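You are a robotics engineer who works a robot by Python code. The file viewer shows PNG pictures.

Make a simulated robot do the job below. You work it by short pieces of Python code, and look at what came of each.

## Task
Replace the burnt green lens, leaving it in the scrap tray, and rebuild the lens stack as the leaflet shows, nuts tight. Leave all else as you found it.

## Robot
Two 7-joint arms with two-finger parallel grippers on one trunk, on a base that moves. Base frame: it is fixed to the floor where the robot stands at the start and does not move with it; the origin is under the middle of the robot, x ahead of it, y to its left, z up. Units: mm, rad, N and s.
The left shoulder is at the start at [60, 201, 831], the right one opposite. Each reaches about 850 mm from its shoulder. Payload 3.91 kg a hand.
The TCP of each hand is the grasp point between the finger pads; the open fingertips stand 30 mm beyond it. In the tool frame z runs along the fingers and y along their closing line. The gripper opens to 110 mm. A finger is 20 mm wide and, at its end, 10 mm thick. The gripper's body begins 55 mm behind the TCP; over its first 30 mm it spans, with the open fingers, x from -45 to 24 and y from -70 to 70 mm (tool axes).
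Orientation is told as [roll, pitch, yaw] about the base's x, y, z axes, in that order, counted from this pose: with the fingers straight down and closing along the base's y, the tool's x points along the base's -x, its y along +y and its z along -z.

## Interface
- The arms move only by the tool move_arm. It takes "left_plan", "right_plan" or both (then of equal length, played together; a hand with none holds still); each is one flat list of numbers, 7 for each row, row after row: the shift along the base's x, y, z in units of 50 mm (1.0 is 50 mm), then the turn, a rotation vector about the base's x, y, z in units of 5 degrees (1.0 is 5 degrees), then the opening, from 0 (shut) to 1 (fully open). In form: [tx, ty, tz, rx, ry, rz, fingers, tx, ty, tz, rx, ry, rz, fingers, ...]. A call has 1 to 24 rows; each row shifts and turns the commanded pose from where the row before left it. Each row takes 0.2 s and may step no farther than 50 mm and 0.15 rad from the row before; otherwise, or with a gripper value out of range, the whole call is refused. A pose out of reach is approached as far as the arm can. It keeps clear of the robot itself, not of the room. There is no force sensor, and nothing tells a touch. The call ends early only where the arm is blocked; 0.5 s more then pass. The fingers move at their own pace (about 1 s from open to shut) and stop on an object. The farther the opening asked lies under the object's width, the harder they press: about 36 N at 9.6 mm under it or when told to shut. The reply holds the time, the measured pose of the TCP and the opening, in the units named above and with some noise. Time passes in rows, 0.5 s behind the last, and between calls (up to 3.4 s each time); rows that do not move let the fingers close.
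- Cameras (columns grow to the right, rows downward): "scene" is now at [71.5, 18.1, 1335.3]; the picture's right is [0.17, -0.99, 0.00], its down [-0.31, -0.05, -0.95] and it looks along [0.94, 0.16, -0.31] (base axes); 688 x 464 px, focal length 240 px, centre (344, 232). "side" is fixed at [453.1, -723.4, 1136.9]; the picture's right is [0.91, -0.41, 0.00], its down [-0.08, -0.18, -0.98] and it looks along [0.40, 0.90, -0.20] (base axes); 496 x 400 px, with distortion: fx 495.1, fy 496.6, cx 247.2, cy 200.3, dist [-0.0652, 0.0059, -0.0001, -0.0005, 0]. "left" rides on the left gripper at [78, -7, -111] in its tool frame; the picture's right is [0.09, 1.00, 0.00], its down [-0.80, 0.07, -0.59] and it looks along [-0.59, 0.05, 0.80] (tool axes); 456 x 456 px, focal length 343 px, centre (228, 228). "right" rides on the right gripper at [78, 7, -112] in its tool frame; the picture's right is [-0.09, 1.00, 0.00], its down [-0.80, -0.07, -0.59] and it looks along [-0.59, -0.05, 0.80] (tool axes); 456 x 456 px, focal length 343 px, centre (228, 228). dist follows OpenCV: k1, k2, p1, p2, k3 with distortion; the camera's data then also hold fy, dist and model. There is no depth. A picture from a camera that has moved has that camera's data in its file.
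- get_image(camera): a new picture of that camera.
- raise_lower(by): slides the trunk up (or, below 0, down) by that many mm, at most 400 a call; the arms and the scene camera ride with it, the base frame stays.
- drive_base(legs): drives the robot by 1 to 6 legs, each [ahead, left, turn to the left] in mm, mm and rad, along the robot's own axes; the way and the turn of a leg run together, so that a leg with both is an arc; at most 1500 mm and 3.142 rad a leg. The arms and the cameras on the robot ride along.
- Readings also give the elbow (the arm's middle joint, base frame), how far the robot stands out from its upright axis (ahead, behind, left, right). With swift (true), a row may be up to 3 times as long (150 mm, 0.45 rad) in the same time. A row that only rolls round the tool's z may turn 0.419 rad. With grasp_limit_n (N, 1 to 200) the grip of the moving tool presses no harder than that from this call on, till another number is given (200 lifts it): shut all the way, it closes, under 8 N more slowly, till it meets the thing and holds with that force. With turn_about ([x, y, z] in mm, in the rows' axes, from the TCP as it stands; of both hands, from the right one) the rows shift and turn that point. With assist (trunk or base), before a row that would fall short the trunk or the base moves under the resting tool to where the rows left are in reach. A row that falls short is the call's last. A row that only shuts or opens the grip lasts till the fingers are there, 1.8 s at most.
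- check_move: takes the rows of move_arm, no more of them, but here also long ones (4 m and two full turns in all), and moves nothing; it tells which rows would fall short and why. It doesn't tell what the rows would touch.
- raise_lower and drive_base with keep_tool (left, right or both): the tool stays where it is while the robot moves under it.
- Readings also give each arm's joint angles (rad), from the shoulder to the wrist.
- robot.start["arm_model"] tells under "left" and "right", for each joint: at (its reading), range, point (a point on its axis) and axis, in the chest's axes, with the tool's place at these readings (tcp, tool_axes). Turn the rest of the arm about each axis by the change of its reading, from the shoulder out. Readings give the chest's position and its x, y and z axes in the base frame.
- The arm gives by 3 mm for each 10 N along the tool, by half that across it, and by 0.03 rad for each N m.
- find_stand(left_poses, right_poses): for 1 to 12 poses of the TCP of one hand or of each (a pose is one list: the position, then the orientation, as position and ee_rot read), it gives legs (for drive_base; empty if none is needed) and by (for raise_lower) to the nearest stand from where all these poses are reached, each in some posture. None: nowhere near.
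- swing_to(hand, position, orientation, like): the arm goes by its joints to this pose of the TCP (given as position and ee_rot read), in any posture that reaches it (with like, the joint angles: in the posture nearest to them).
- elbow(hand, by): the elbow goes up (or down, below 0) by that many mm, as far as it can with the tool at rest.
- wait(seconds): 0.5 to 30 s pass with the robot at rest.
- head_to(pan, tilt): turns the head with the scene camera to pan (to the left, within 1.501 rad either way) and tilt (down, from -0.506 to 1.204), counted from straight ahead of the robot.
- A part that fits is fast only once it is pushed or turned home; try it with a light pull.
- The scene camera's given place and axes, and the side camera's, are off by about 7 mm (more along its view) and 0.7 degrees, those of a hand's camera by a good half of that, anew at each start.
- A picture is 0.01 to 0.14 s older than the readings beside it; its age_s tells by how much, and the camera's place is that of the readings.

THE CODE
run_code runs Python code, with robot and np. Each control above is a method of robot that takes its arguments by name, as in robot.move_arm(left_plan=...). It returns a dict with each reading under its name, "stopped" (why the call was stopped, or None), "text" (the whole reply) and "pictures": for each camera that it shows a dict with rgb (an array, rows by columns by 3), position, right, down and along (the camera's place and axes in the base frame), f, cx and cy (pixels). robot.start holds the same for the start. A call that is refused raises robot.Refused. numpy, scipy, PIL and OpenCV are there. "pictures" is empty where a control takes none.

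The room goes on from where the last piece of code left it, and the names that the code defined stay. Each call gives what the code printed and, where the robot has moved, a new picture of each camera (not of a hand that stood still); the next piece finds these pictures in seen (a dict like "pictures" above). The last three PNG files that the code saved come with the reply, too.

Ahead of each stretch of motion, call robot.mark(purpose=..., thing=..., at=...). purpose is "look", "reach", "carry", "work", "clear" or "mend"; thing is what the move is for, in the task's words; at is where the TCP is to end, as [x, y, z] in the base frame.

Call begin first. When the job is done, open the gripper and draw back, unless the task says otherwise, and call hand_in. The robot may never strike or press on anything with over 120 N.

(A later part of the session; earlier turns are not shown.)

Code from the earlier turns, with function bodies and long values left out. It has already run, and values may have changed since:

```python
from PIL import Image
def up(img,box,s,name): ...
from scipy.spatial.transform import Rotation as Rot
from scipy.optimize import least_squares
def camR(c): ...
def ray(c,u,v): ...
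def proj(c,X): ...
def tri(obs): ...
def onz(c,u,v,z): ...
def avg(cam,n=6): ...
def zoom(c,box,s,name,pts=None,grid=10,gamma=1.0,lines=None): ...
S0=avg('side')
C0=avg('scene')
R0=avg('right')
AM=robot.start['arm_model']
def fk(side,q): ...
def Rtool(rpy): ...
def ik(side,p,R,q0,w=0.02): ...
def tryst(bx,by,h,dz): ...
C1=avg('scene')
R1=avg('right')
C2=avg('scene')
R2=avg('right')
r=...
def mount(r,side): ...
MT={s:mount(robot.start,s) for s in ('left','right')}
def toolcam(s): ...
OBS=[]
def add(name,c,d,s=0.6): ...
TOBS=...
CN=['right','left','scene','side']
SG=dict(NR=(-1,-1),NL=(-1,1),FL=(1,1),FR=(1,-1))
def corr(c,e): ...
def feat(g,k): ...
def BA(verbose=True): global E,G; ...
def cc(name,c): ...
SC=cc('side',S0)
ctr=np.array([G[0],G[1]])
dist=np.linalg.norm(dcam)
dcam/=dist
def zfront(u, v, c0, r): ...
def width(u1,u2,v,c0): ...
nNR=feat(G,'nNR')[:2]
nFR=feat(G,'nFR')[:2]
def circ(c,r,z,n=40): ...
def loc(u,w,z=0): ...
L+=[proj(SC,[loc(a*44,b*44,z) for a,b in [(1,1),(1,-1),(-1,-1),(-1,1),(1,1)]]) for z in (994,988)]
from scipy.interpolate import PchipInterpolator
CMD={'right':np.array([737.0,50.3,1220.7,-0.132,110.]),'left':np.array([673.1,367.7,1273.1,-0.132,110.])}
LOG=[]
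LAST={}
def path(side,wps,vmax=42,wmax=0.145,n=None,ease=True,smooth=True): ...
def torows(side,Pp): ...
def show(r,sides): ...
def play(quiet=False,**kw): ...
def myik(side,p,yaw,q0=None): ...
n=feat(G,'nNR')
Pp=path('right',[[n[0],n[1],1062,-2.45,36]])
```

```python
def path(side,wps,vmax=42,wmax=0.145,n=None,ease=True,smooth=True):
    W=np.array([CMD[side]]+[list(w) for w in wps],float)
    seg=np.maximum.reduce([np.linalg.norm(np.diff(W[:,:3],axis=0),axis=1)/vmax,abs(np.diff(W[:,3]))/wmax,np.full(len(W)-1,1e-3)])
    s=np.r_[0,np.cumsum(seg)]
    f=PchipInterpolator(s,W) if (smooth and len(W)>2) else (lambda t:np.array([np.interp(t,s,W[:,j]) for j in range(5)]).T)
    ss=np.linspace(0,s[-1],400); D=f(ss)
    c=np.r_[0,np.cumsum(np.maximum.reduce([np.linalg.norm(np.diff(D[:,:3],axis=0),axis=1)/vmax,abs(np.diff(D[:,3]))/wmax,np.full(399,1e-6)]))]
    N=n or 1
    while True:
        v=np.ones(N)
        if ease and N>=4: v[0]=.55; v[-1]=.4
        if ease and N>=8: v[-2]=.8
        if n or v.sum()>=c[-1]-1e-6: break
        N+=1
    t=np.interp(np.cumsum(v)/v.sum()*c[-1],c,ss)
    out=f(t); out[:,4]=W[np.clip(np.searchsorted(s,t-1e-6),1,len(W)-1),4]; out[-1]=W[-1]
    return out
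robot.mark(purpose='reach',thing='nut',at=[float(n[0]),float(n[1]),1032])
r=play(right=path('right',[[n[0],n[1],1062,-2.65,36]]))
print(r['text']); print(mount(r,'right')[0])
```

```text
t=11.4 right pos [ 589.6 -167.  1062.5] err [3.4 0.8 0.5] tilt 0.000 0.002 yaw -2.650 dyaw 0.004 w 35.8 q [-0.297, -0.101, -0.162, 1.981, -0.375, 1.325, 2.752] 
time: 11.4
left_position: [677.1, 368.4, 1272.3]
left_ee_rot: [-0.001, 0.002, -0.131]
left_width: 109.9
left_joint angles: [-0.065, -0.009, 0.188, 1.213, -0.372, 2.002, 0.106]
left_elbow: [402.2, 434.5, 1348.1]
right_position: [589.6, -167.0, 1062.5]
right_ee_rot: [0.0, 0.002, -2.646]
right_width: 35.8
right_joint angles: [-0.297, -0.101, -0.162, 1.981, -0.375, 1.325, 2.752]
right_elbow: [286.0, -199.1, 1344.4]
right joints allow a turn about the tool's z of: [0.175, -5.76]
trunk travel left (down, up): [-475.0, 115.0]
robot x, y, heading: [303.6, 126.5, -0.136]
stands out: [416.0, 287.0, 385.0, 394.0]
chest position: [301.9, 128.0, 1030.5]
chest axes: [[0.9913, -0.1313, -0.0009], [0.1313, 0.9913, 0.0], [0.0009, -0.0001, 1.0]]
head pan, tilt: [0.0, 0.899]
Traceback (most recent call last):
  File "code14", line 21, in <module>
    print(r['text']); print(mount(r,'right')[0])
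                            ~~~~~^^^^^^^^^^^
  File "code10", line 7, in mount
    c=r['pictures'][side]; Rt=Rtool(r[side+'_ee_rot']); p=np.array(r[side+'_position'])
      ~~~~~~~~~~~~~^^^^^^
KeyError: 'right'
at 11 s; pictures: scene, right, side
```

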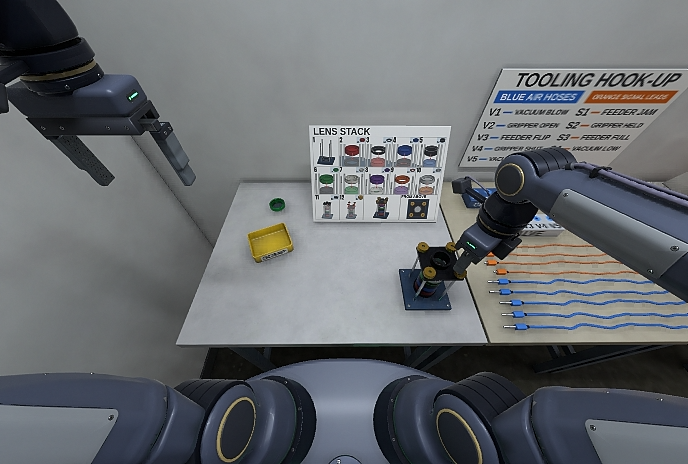

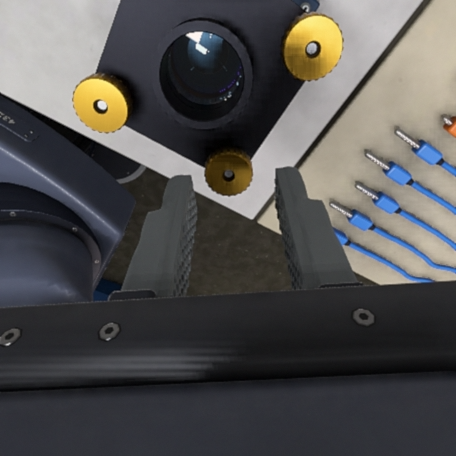

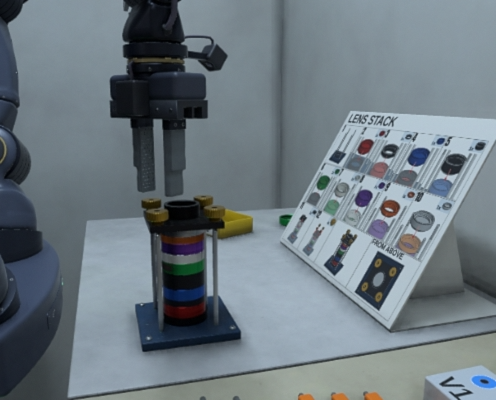

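```python
CMD['right'][:4]=[589.6,-167.0,1062.5,-2.647]; CMD['left'][:4]=[677.1,368.4,1272.3,-0.131]
R3=avg('right',4);S3=avg('side',4);C3=avg('scene',4)
def mount2(r,c,side):
    Rt=Rtool(r[side+'_ee_rot']); p=np.array(r[side+'_position'])
    return Rt.T@(c['position']-p), np.degrees(Rot.from_matrix((Rt.T@camR(c).T)@MT[side][1].T).as_rotvec())
print(mount2(r,R3,'right'))
RC=cc('right',R3)
L=[proj(RC,circ(feat(G,'n'+k),rr,G[4])) for k in SG for rr in (12.5,3)]
zoom(R3,(60,0,360,220),4.5,'a.png',lines=L,gamma=.8,grid=20)
p=np.array(r['right_position']);Rt=Rtool(r['right_ee_rot'])
def fingerlines(cam,p,Rt,w):
    out=[]
    for sg in (-1,1):
        for z in (30,):
            out.append(proj(cam,[p+Rt@np.array(v) for v in [(10,sg*w/2,z),(-10,sg*w/2,z),(-10,sg*(w/2+10),z),(10,sg*(w/2+10),z),(10,sg*w/2,z)]]))
    return out
zoom(S3,(125,150,235,240),10,'b.png',lines=fingerlines(cc('side',S3),p,Rt,35.8),gamma=.7)
```

```text
(array([  77.67,    7.08, -110.84]), array([-0.02, -0.08,  0.1 ]))
at 11 s; pictures: a.png, b.png
```

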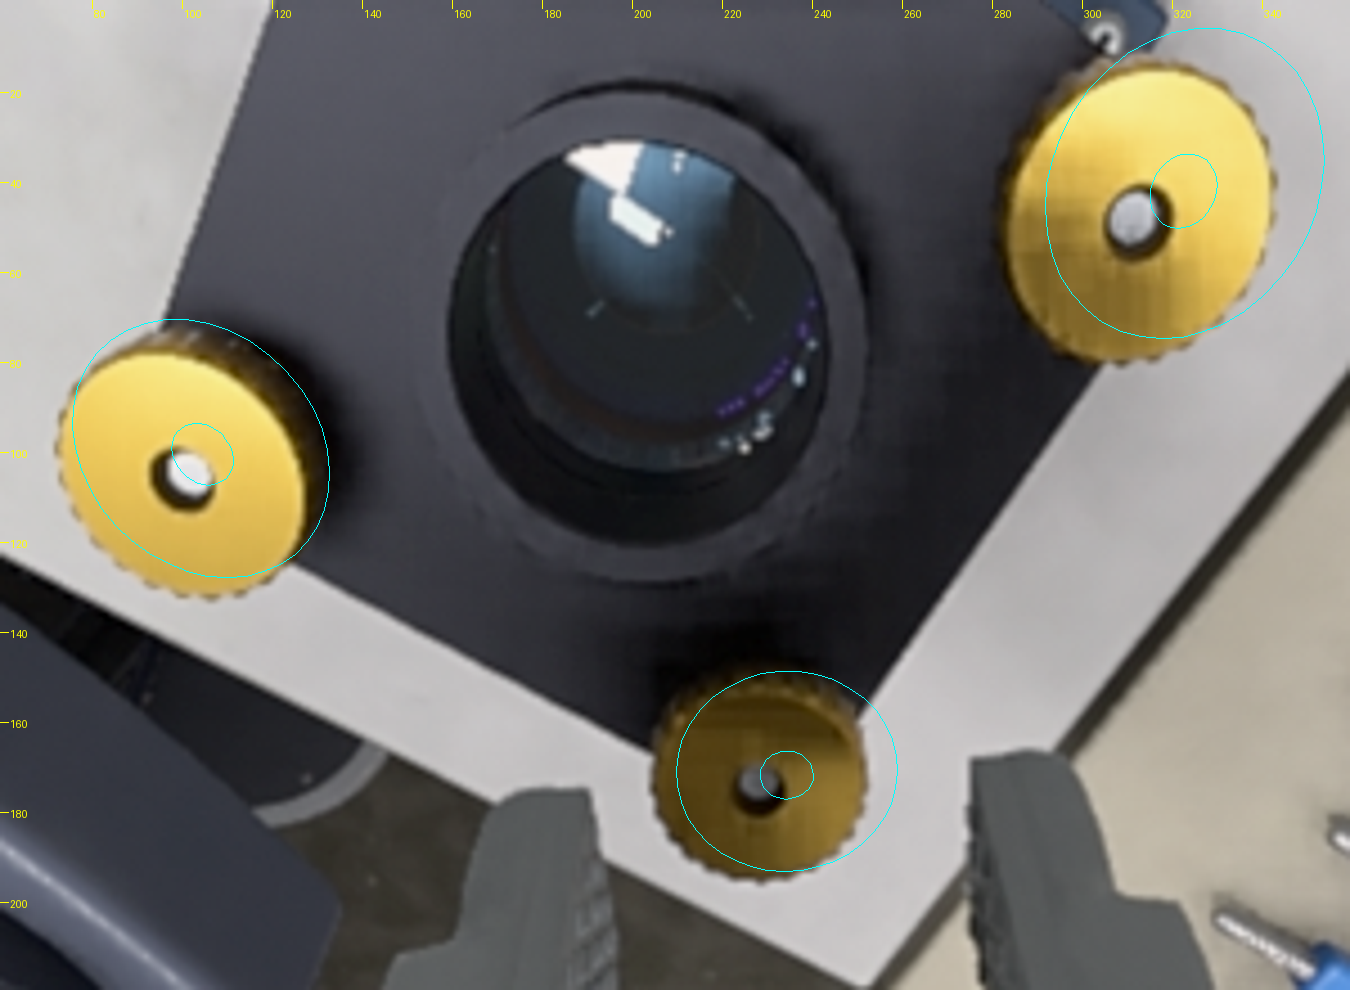

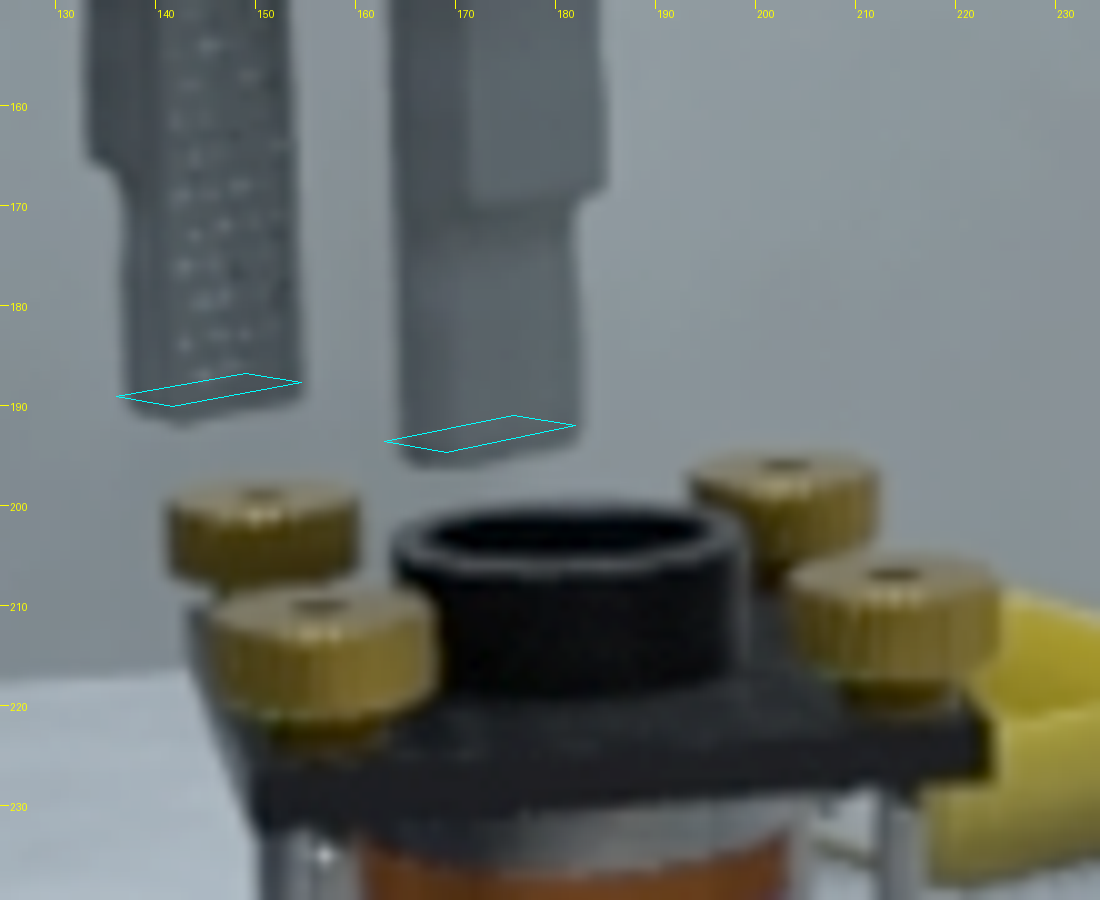

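```python
add('right',R3,dict(nNL=(100.3,105.7),nNR=(228.2,174.8),nFR=(312.5,48.8),sFR=(305,8)),.7)
TOBS+= [('right',(1,-17.9),(190.3,174.5)),('right',(1,17.9),(275.3,168))]
for sg in (-1,1):
    X=p+Rt@np.array([0,sg*22.9,30]); uv=proj(cc('side',S3),X)[0]+[.6,1.6]
    OBS.append(('side',{a:b for a,b in S3.items() if a!='rgb'},X,uv[0],uv[1],.7))
BA()
RC=cc('right',R3)
L=[proj(RC,circ(feat(G,'n'+k),rr,G[4])) for k in SG for rr in (12,3)]
zoom(R3,(60,0,360,220),4.5,'a.png',lines=L,gamma=.8,grid=20)
```

```text
G [622.194, -136.677, -0.133, 33.768, 1011.146, 51.176, 862.42, 9.47, 1009.146] sd [0.27, 0.27, 0.0, 0.16, 0.54, 0.26, 0.94, 0.14, 3.05]
right [-5.2  -1.02  4.8 ] [0.75 0.23 0.  ]
left [-0.34 -0.78 -0.21] [ 0.02  0.01 -0.02]
scene [-3.33 -2.44  9.52] [0.07 0.2  0.13]
side [-0.06 -1.12  6.17] [-0.27 -0.34 -0.04]
right sNL [0. 0.]; right sNR [ 0.8 -0.1]; right sNL [ 1.1 -0.2]; right sFL [0.7 0.5]; right nNL [0.9 0.7]; right nFL [1.  0.6]; right nFR [0.8 0.6]; right nFL [-1.9 -2. ]; right sFL [-0.7 -1.1]; scene sNL [0.1 0.2]; scene sNR [0.2 0.3]; scene sFL [ 0.2 -0.1]; scene nFL [0.3 0.2]; scene nFR [0.1 0.1]; scene nNL [ 0.2 -0.1]; scene nNR [ 0.1 -0.3]; scene sNL [-0.   0.3]; scene sNR [0.1 0. ]; scene sFL [0.1 0. ]; scene nFL [0.  0.2]; scene nFR [-0.1  0.2]; scene nNL [-0.2 -0.2]; scene nNR [-0.6 -0.1]; scene sFL [ 0.1 -0. ]; scene sNL [-0.2 -0.3]; scene sNR [ 0.1 -0.1]; side nNR [-0.4  0.2]; side nFR [-0.5 -0.3]; side nFL [-0.5  0.2]; side nNL [0.1 0.3]; side sNR [-0.1  0.1]; side sFR [0.1 0. ]; side sNL [ 0.  -0.2]; right nNL [-0.1 -0.3]; right nNR [0.4 0.1]; right nFR [ 0.9 -0.6]; right sFR [-0.1  0.3]; side [ 578.76 -146.83 1032.5 ] [ 1.2 -0.4]; side [ 600.54 -187.12 1032.5 ] [ 1.3 -0.3]; [ 0.97  0.17 -0.08  0.53 -1.56 -0.24 -1.25  0.5   0.07  0.29 -0.1  -0.27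 -0.01 -0.2   0.04  0.16  1.19  0.1  -2.25  0.12]
NR [ 584.24 -165.66 1011.15] NL [ 593.21  -98.73 1011.15] FL [ 660.15 -107.69 1011.15] FR [ 651.18 -174.63 1011.15]
at 11 s; pictures: a.png
```

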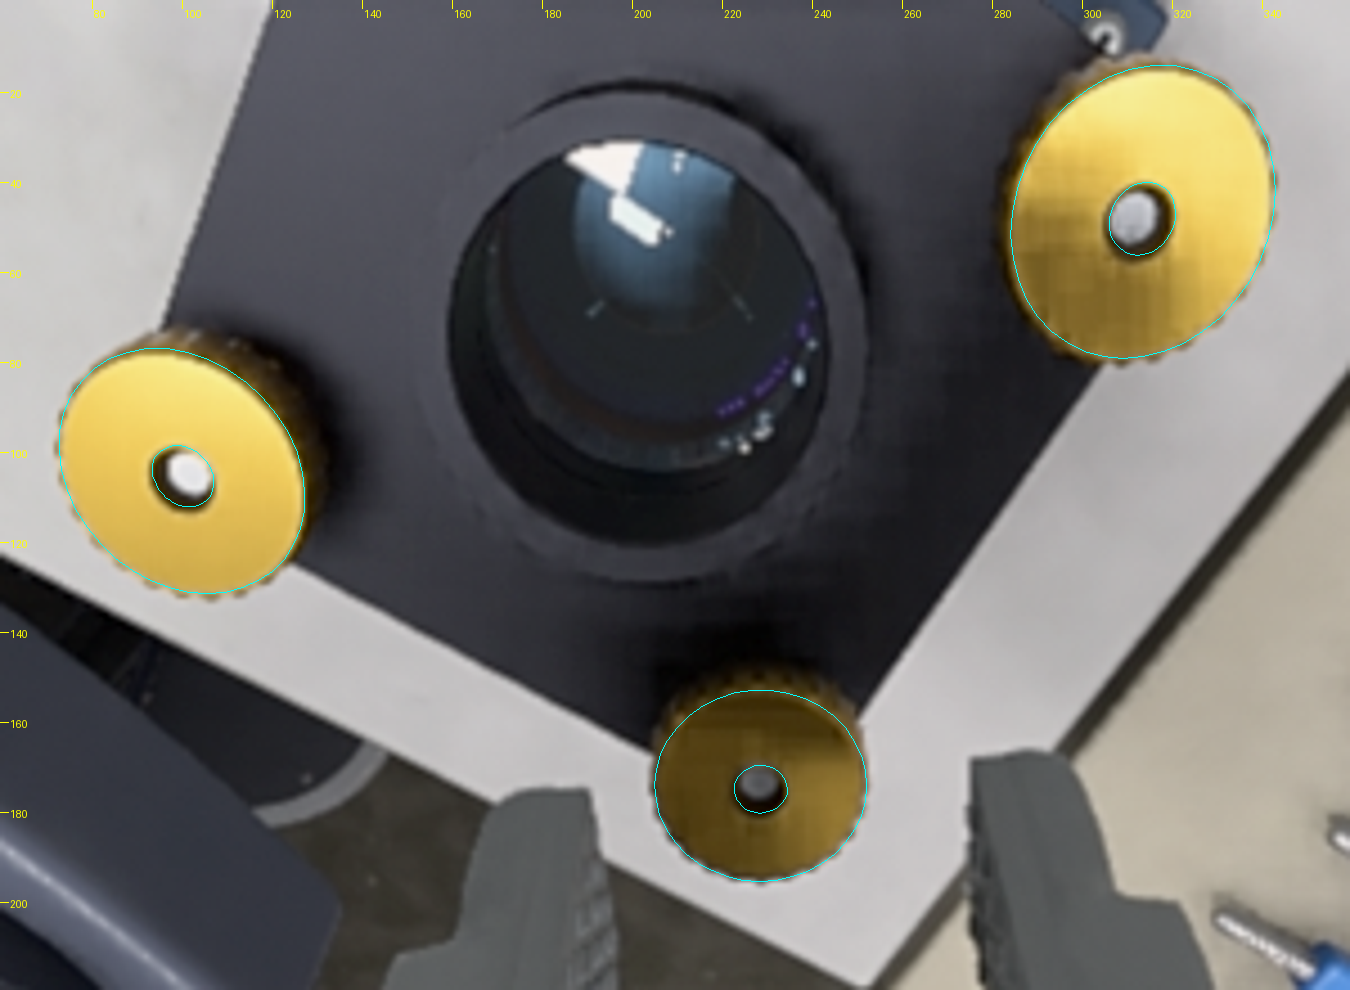

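```python
r=play(right=path('right',[[584.5,-165.7,1048,-2.68,36],[584.3,-165.7,1032.8,-2.70,36]],vmax=12))
def look(side='right',n=3):
    c=avg(side,n); return c
def intool(c,side,u,v,zt):
    o,d=ray(cc(side,toolcam(side)),u,v); return o+d*(zt-o[2])/d[2]
R4=look(); S4=avg('side',3)
print(mount2(r,R4,'right'))
RC=cc('right',R4)
L=[proj(RC,circ(feat(G,'n'+k),rr,G[4])) for k in SG for rr in (12,3)]
TC=cc('right',toolcam('right'))
L+=[proj(TC,[[0,0,z] for z in (15,21.5,30)])]
zoom(R4,(150,120,330,260),7,'a.png',lines=L,gamma=.7,grid=20)
zoom(S4,(125,170,235,240),10,'b.png',gamma=.7)
```

```text
t=12.4 right pos [ 582.7 -165.2 1032.8] err [-1.6  0.5  0. ] tilt -0.001 -0.001 yaw -2.700 dyaw -0.005 w 35.8 q [-0.272, -0.087, -0.178, 2.063, -0.387, 1.227, 2.813] 
(array([  78.44,    7.74, -110.99]), array([ 0.21, -0.21,  0.07]))
at 12 s; pictures: scene, right, side, a.png, b.png
```

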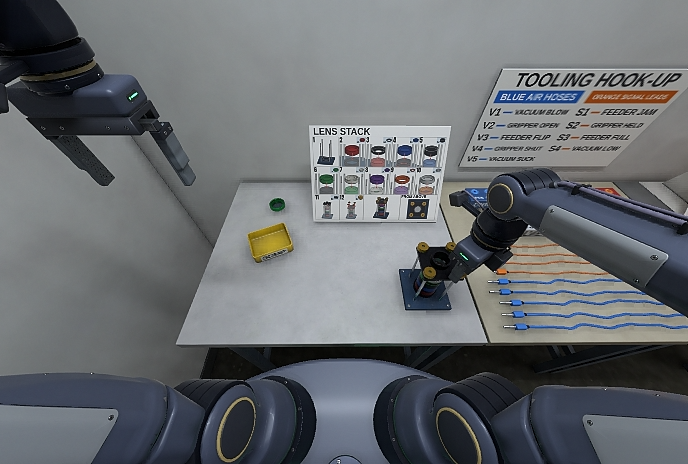

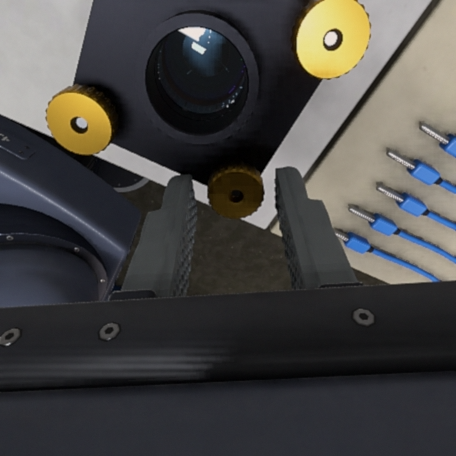

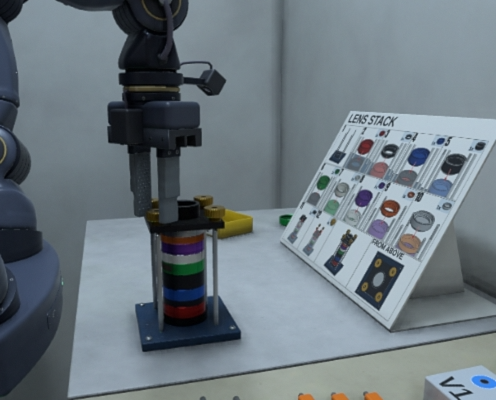

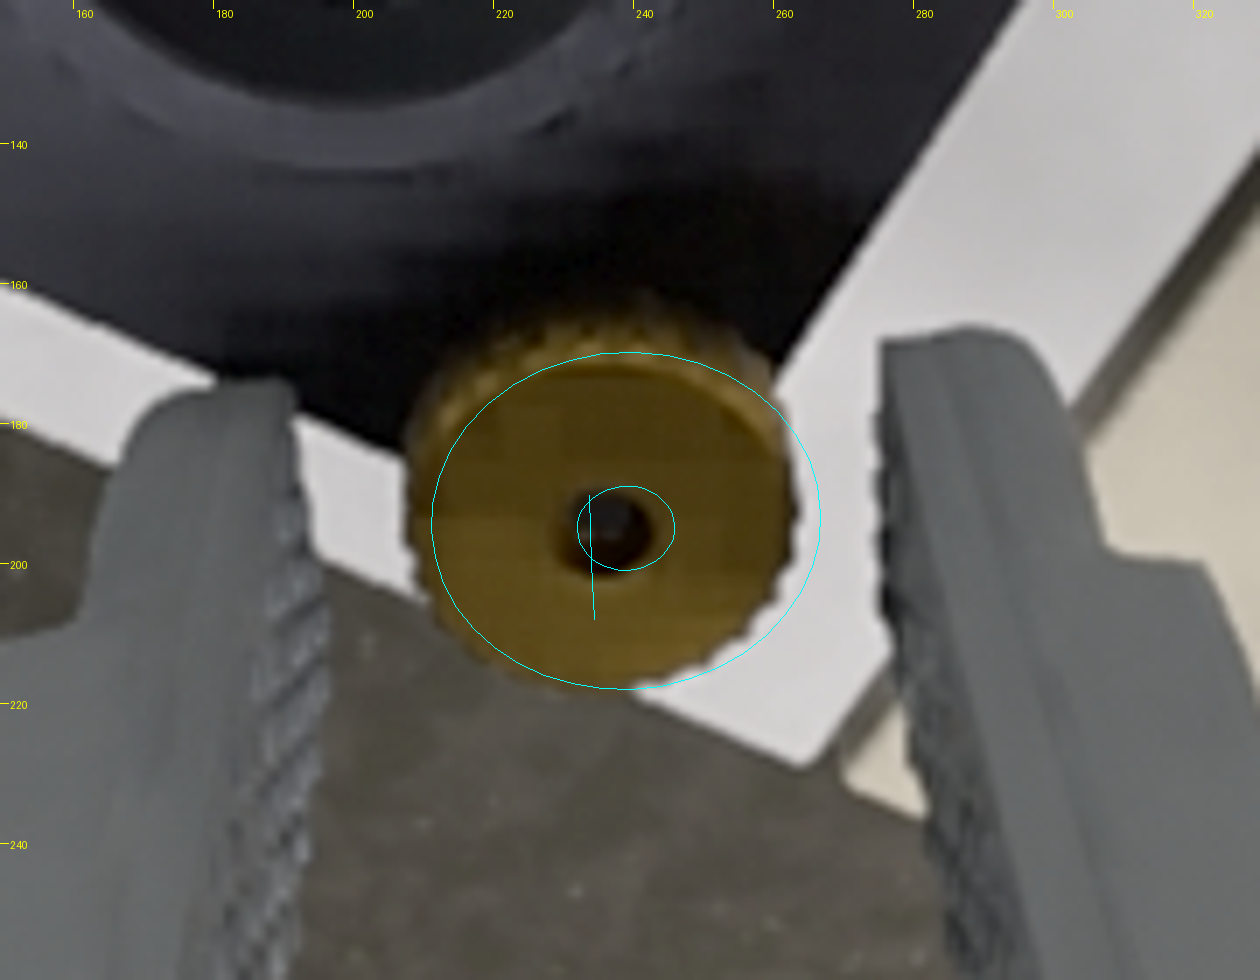

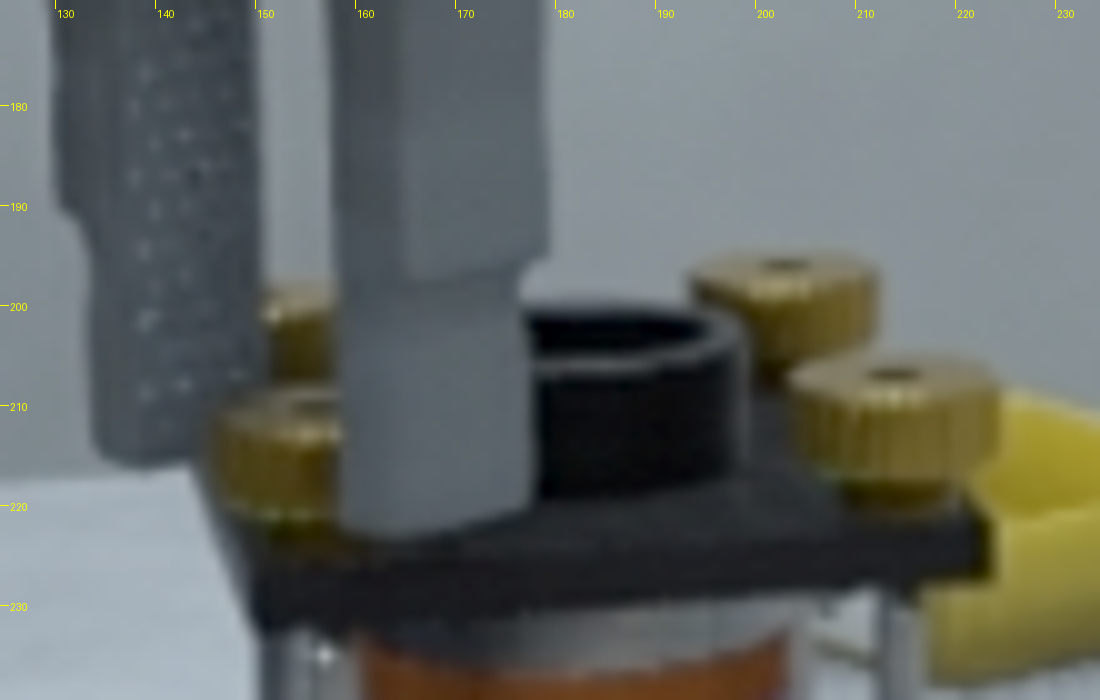

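```python
from scipy.ndimage import map_coordinates, gaussian_filter
from scipy.optimize import minimize
def edge_score(imgf,cam,circles,d=0.9):
    # circles: list of (Nx3 points, weight); colour contrast across the projected curve
    tot=0
    for X,wt in circles:
        uv=proj(cam,X); t=np.gradient(uv,axis=0); nn=np.c_[t[:,1],-t[:,0]]; nn/=np.linalg.norm(nn,axis=1)[:,None]+1e-9
        a=uv+d*nn; b=uv-d*nn
        ok=(uv[:,0]>2)&(uv[:,1]>2)&(uv[:,0]<imgf.shape[1]-3)&(uv[:,1]<imgf.shape[0]-3)
        df=np.stack([map_coordinates(imgf[...,k],[a[:,1],a[:,0]],order=1,mode='nearest')-map_coordinates(imgf[...,k],[b[:,1],b[:,0]],order=1,mode='nearest') for k in range(3)],1)
        tot+=wt*np.mean(np.tanh(np.linalg.norm(df,axis=1)/40)*ok)
    return tot
def fitc(c,cam,fn,x0,step,blurs=(2.5,1.2,.6)):
    x=np.array(x0,float); img=255*(c['rgb']/255.)**.7
    for b in blurs:
        f=gaussian_filter(img,(b,b,0))
        s=minimize(lambda y:-edge_score(f,cam,fn(y),d=max(.8,b)),x,method='Nelder-Mead',options=dict(initial_simplex=np.vstack([x,x+np.diag(step)*b/2]),xatol=.005,fatol=1e-5,maxfev=1500)); x=s.x
    return x,-s.fun
def vcam(c,side,pose=None):
    # hand camera placed by the commanded pose (level tool), with the fitted mount
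    pose=CMD[side] if pose is None else pose
    Rt=Rtool([0,0,pose[3]]); t=cc(side,toolcam(side)); o=dict(t)
    o['position']=pose[:3]+Rt@t['position']
    for k in ('right','down','along'): o[k]=Rt@t[k]
    return o
def stackpt(g,k,a=None):
    a=a or G[3]; sx,sy=SG[k]; y=g[3]
    return np.array([g[0]+a*(sx*np.cos(y)-sy*np.sin(y)),g[1]+a*(sx*np.sin(y)+sy*np.cos(y))])
def fit_nuts(c,side,keys,name=None,dz={}):
    cam=vcam(c,side)
    fn=lambda g:[(circ(stackpt(g,k),rr,g[2]+dz.get(k,0),60),w) for k in keys for rr,w in ((12,1),(3,.7))]
    g,s=fitc(c,cam,fn,[G[0],G[1],G[4],G[2]],[1.5,1.5,1.5,.02])
    print('stack',g.round(3).tolist(),'score %.2f'%s,{k:stackpt(g,k).round(1).tolist() for k in SG})
    if name: zoom(c,(30,0,430,300),3.3,name,lines=[proj(cam,X) for X,w in fn(g)],gamma=.7,grid=20)
    return g
g=fit_nuts(R4,'right',['NL','NR','FR'],'a.png')
```

```text
stack [623.6, -136.701, 1010.518, -0.128] score 4.26 {'NR': [585.8, -165.9], 'NL': [594.4, -98.9], 'FL': [661.4, -107.5], 'FR': [652.8, -174.5]}
at 12 s; pictures: a.png
```

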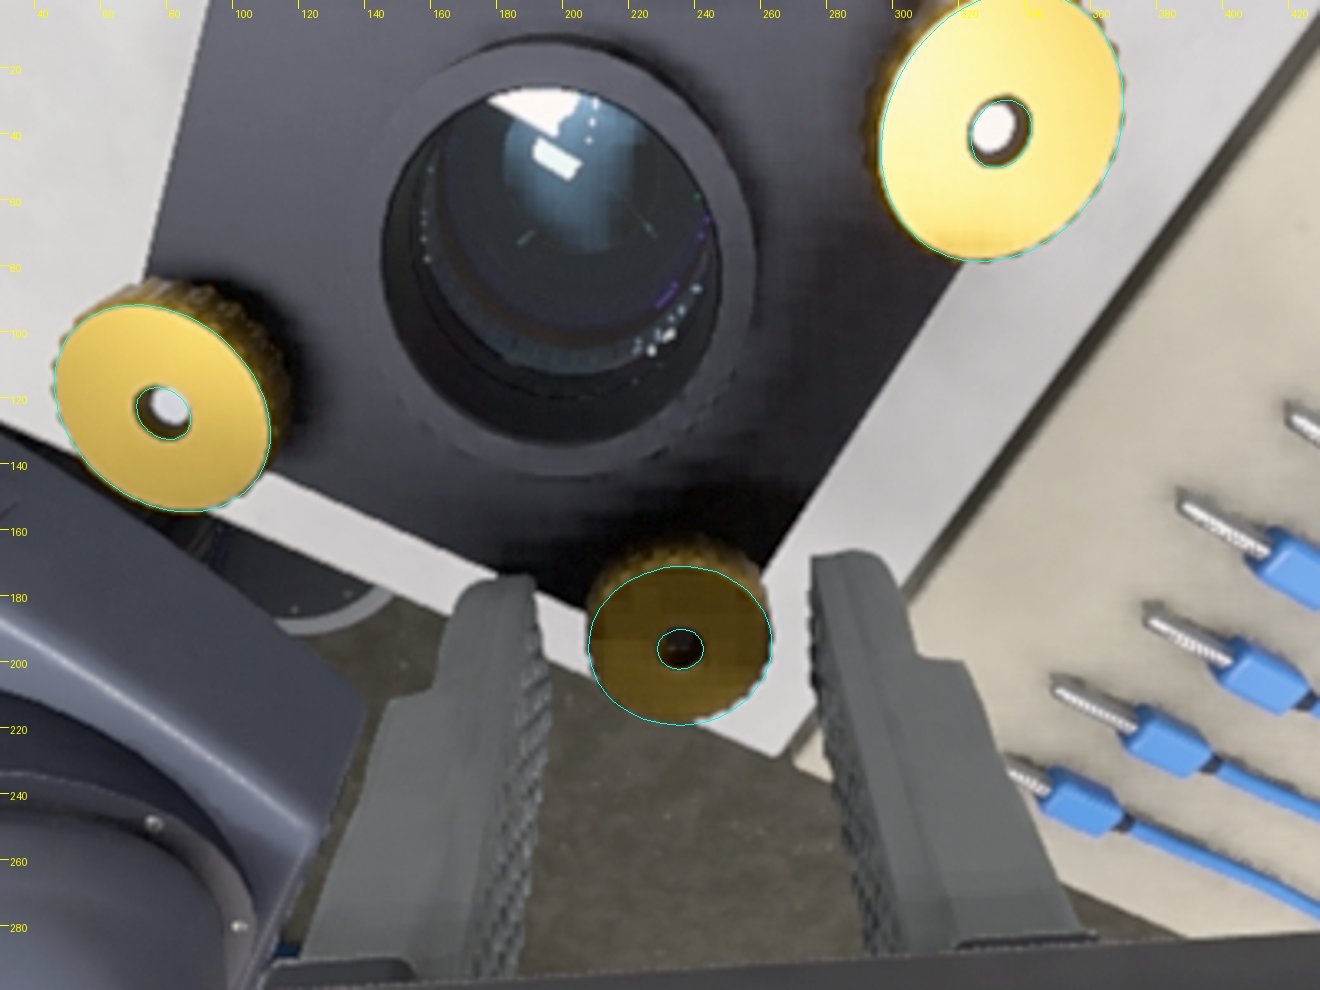

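```python
robot.mark(purpose='work',thing='nut',at=[585.7,-165.9,1033])
c=CMD['right'].copy(); c[:3]=[585.7,-165.9,1032.5]; c2=c.copy(); c2[4]=0
r=play(right=[c,c2])
Ra=look()
def roll(side,dyaw,dz=0,step=0.41,w=None,first=None):
    N=int(np.ceil(abs(dyaw)/step)); c=CMD[side]; out=[]
    for i in range(1,N+1):
        p=c.copy(); p[3]+=dyaw*i/N; p[2]+=dz*i/N
        if w is not None: p[4]=w
        out.append(p)
    return np.array(out)
Pp=roll('right',0.45,step=.15)
c=Pp[-1].copy(); more=[c+[0,0,0,2.4*i/6,0] for i in range(1,7)]
r=play(right=np.vstack([Pp,more]))
R5=look(); S5=avg('side',3)
zoom(S5,(125,170,235,240),10,'b.png',gamma=.7)
```

```text
t=13.3 right pos [ 584.6 -167.2 1032.3] err [-1.1 -1.3 -0.2] tilt -0.003 -0.001 yaw -2.700 dyaw -0.005 w 23.9 q [-0.271, -0.082, -0.178, 2.059, -0.386, 1.225, 2.81] 
t=15.6 right pos [ 585.9 -166.3 1033.3] err [ 0.2 -0.4  0.8] tilt 0.001 -0.004 yaw 0.150 dyaw 0.006 w 22.9 q [-0.363, -0.087, -0.265, 2.061, -0.393, 1.223, -0.042]
at 16 s; pictures: scene, right, side, b.png
```

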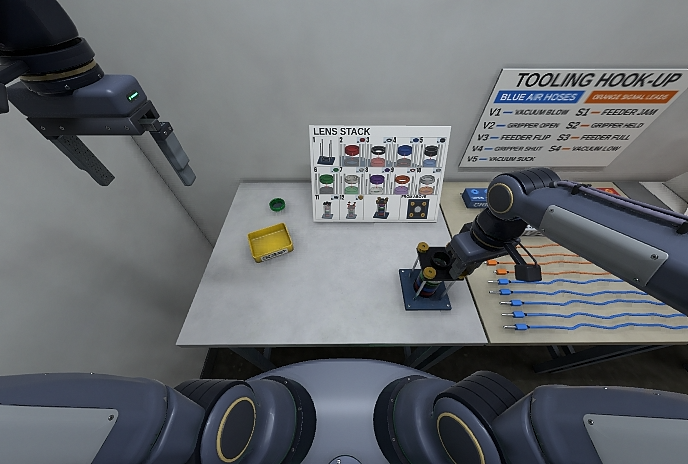

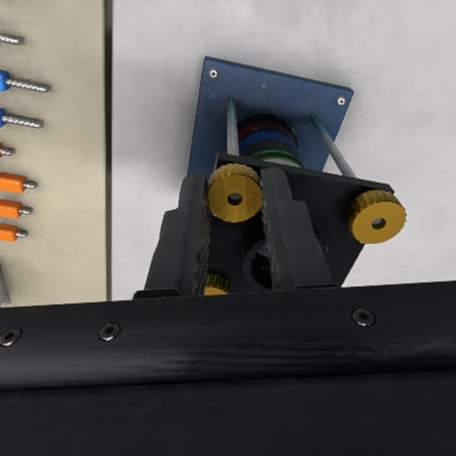

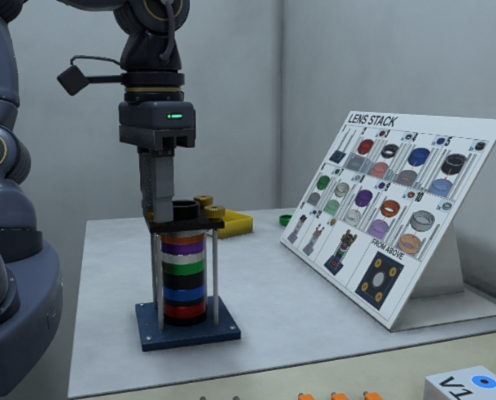

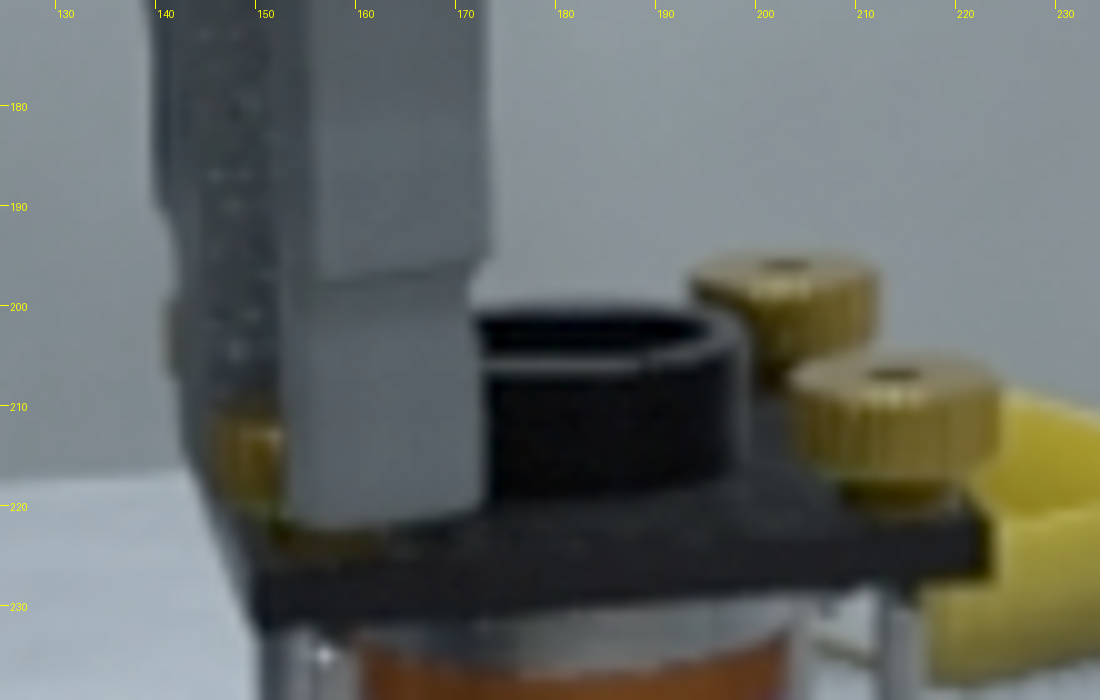

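```python
def side_by(ims,name):
    im=Image.new('RGB',(sum(i.width for i in ims),max(i.height for i in ims))); x=0
    for i in ims: im.paste(i,(x,0)); x+=i.width
    im.save(name)
side_by([zoom(c,(195,150,275,230),9,None,gamma=.6) for c in (Ra,R5)],'a.png')
side_by([zoom(c,(140,200,175,235),14,None,gamma=.6,grid=5) for c in (S0,S4,S5)],'b.png')
zoom(R5,(160,40,420,300),5,'c.png',gamma=.6,grid=20)
```

```text
at 16 s; pictures: a.png, b.png, c.png
```

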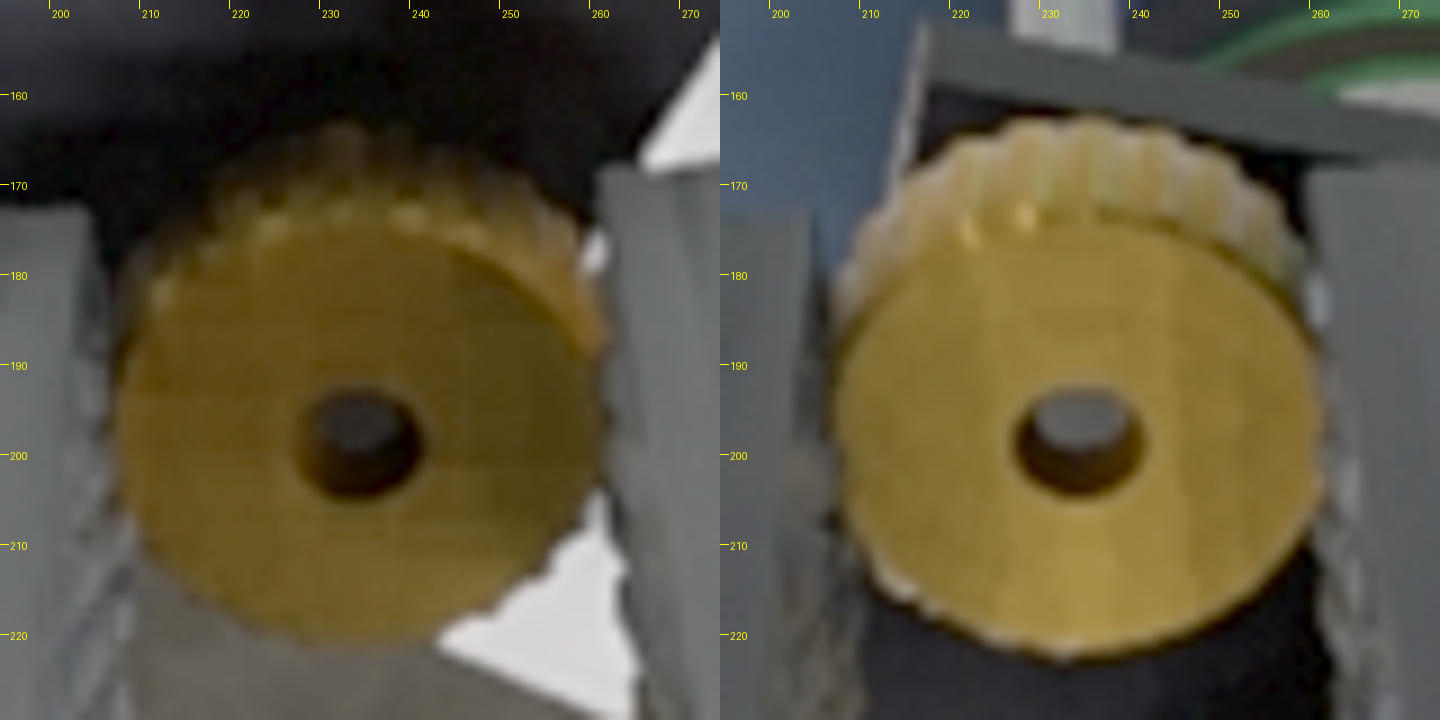

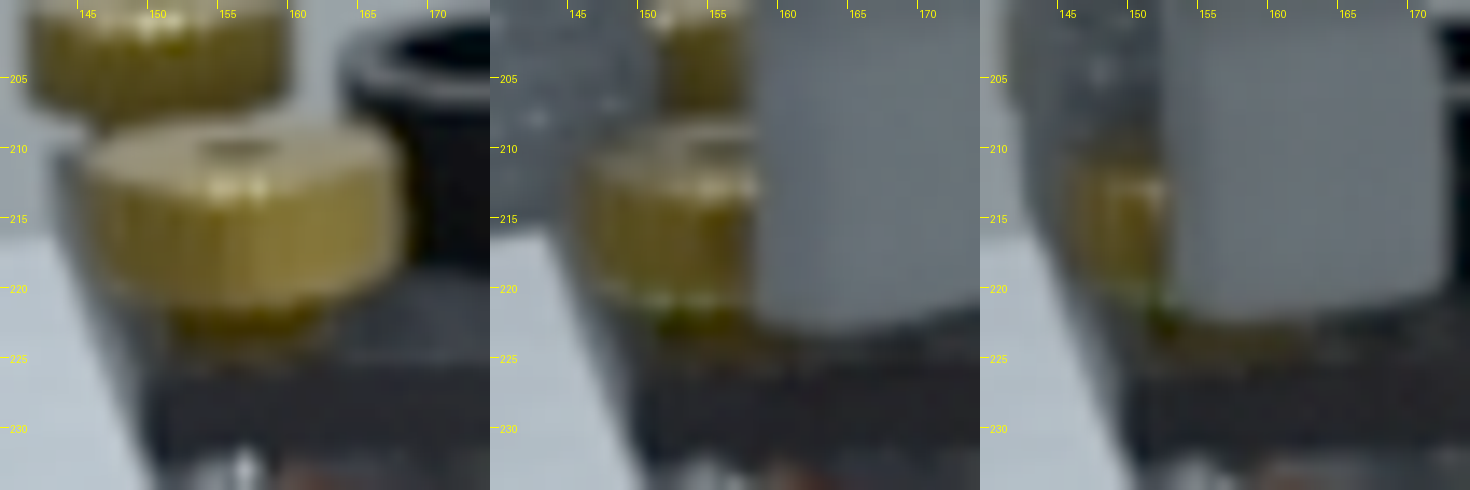

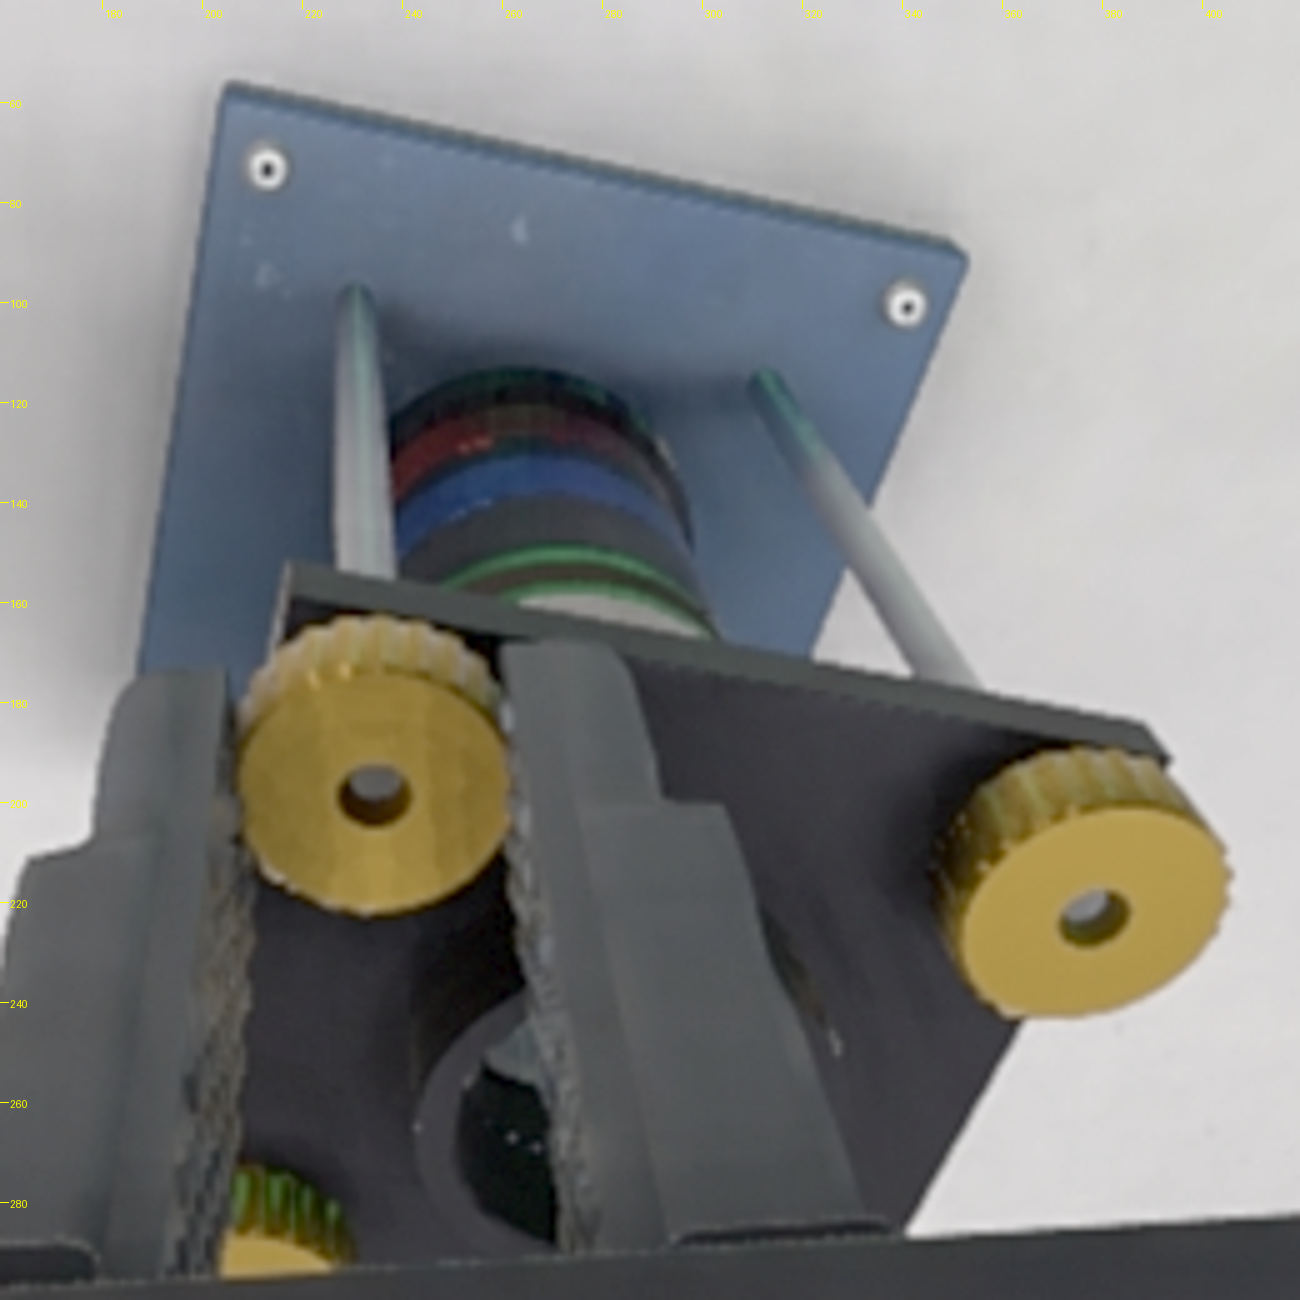

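```python
r=play(right=roll('right',2.8,dz=0.8))
R6=look(); S6=avg('side',4)
side_by([zoom(c,(195,150,275,230),9,None,gamma=.6) for c in (R5,R6)],'a.png')
side_by([zoom(c,(135,195,185,235),10,None,gamma=.6,grid=5) for c in (S0,S5,S6)],'b.png')
cam=vcam(R6,'right')
ks=['NL','FL','FR']
fn=lambda g:[(circ(stackpt(g,k),rr,g[2],60),w) for k in ks for rr,w in ((12,1),(3,.7))]
g,s=fitc(R6,cam,fn,[623.6,-136.7,1010.5,-.128],[1.5,1.5,1.5,.02]); print(g,s)
fn2=lambda h:[(circ(h[:2],rr,h[2],60),w) for rr,w in ((12,1),(3,.7))]
h,s=fitc(R6,cam,fn2,[585.7,-165.9,1011.5],[1,1,1]); print(h,s,stackpt(g,'NR'))
zoom(R6,(30,0,430,300),3.3,'c.png',lines=[proj(cam,X) for X,w in fn(g)+fn2(h)],gamma=.7,grid=20)
```

```text
t=17.4 right pos [ 583.4 -165.2 1033.3] err [-2.3  0.7  0. ] tilt -0.001 -0.004 yaw 2.950 dyaw 0.000 w 22.9 q [-0.466, -0.086, -0.358, 2.058, -0.4, 1.236, -2.824] 
[ 623.36 -136.46 1009.66   -0.13] 3.8816313318741806
[ 587.64 -166.45 1013.93] 0.8545895611440235 [ 585.45 -165.5 ]
at 17 s; pictures: scene, right, side, a.png, b.png, c.png
```

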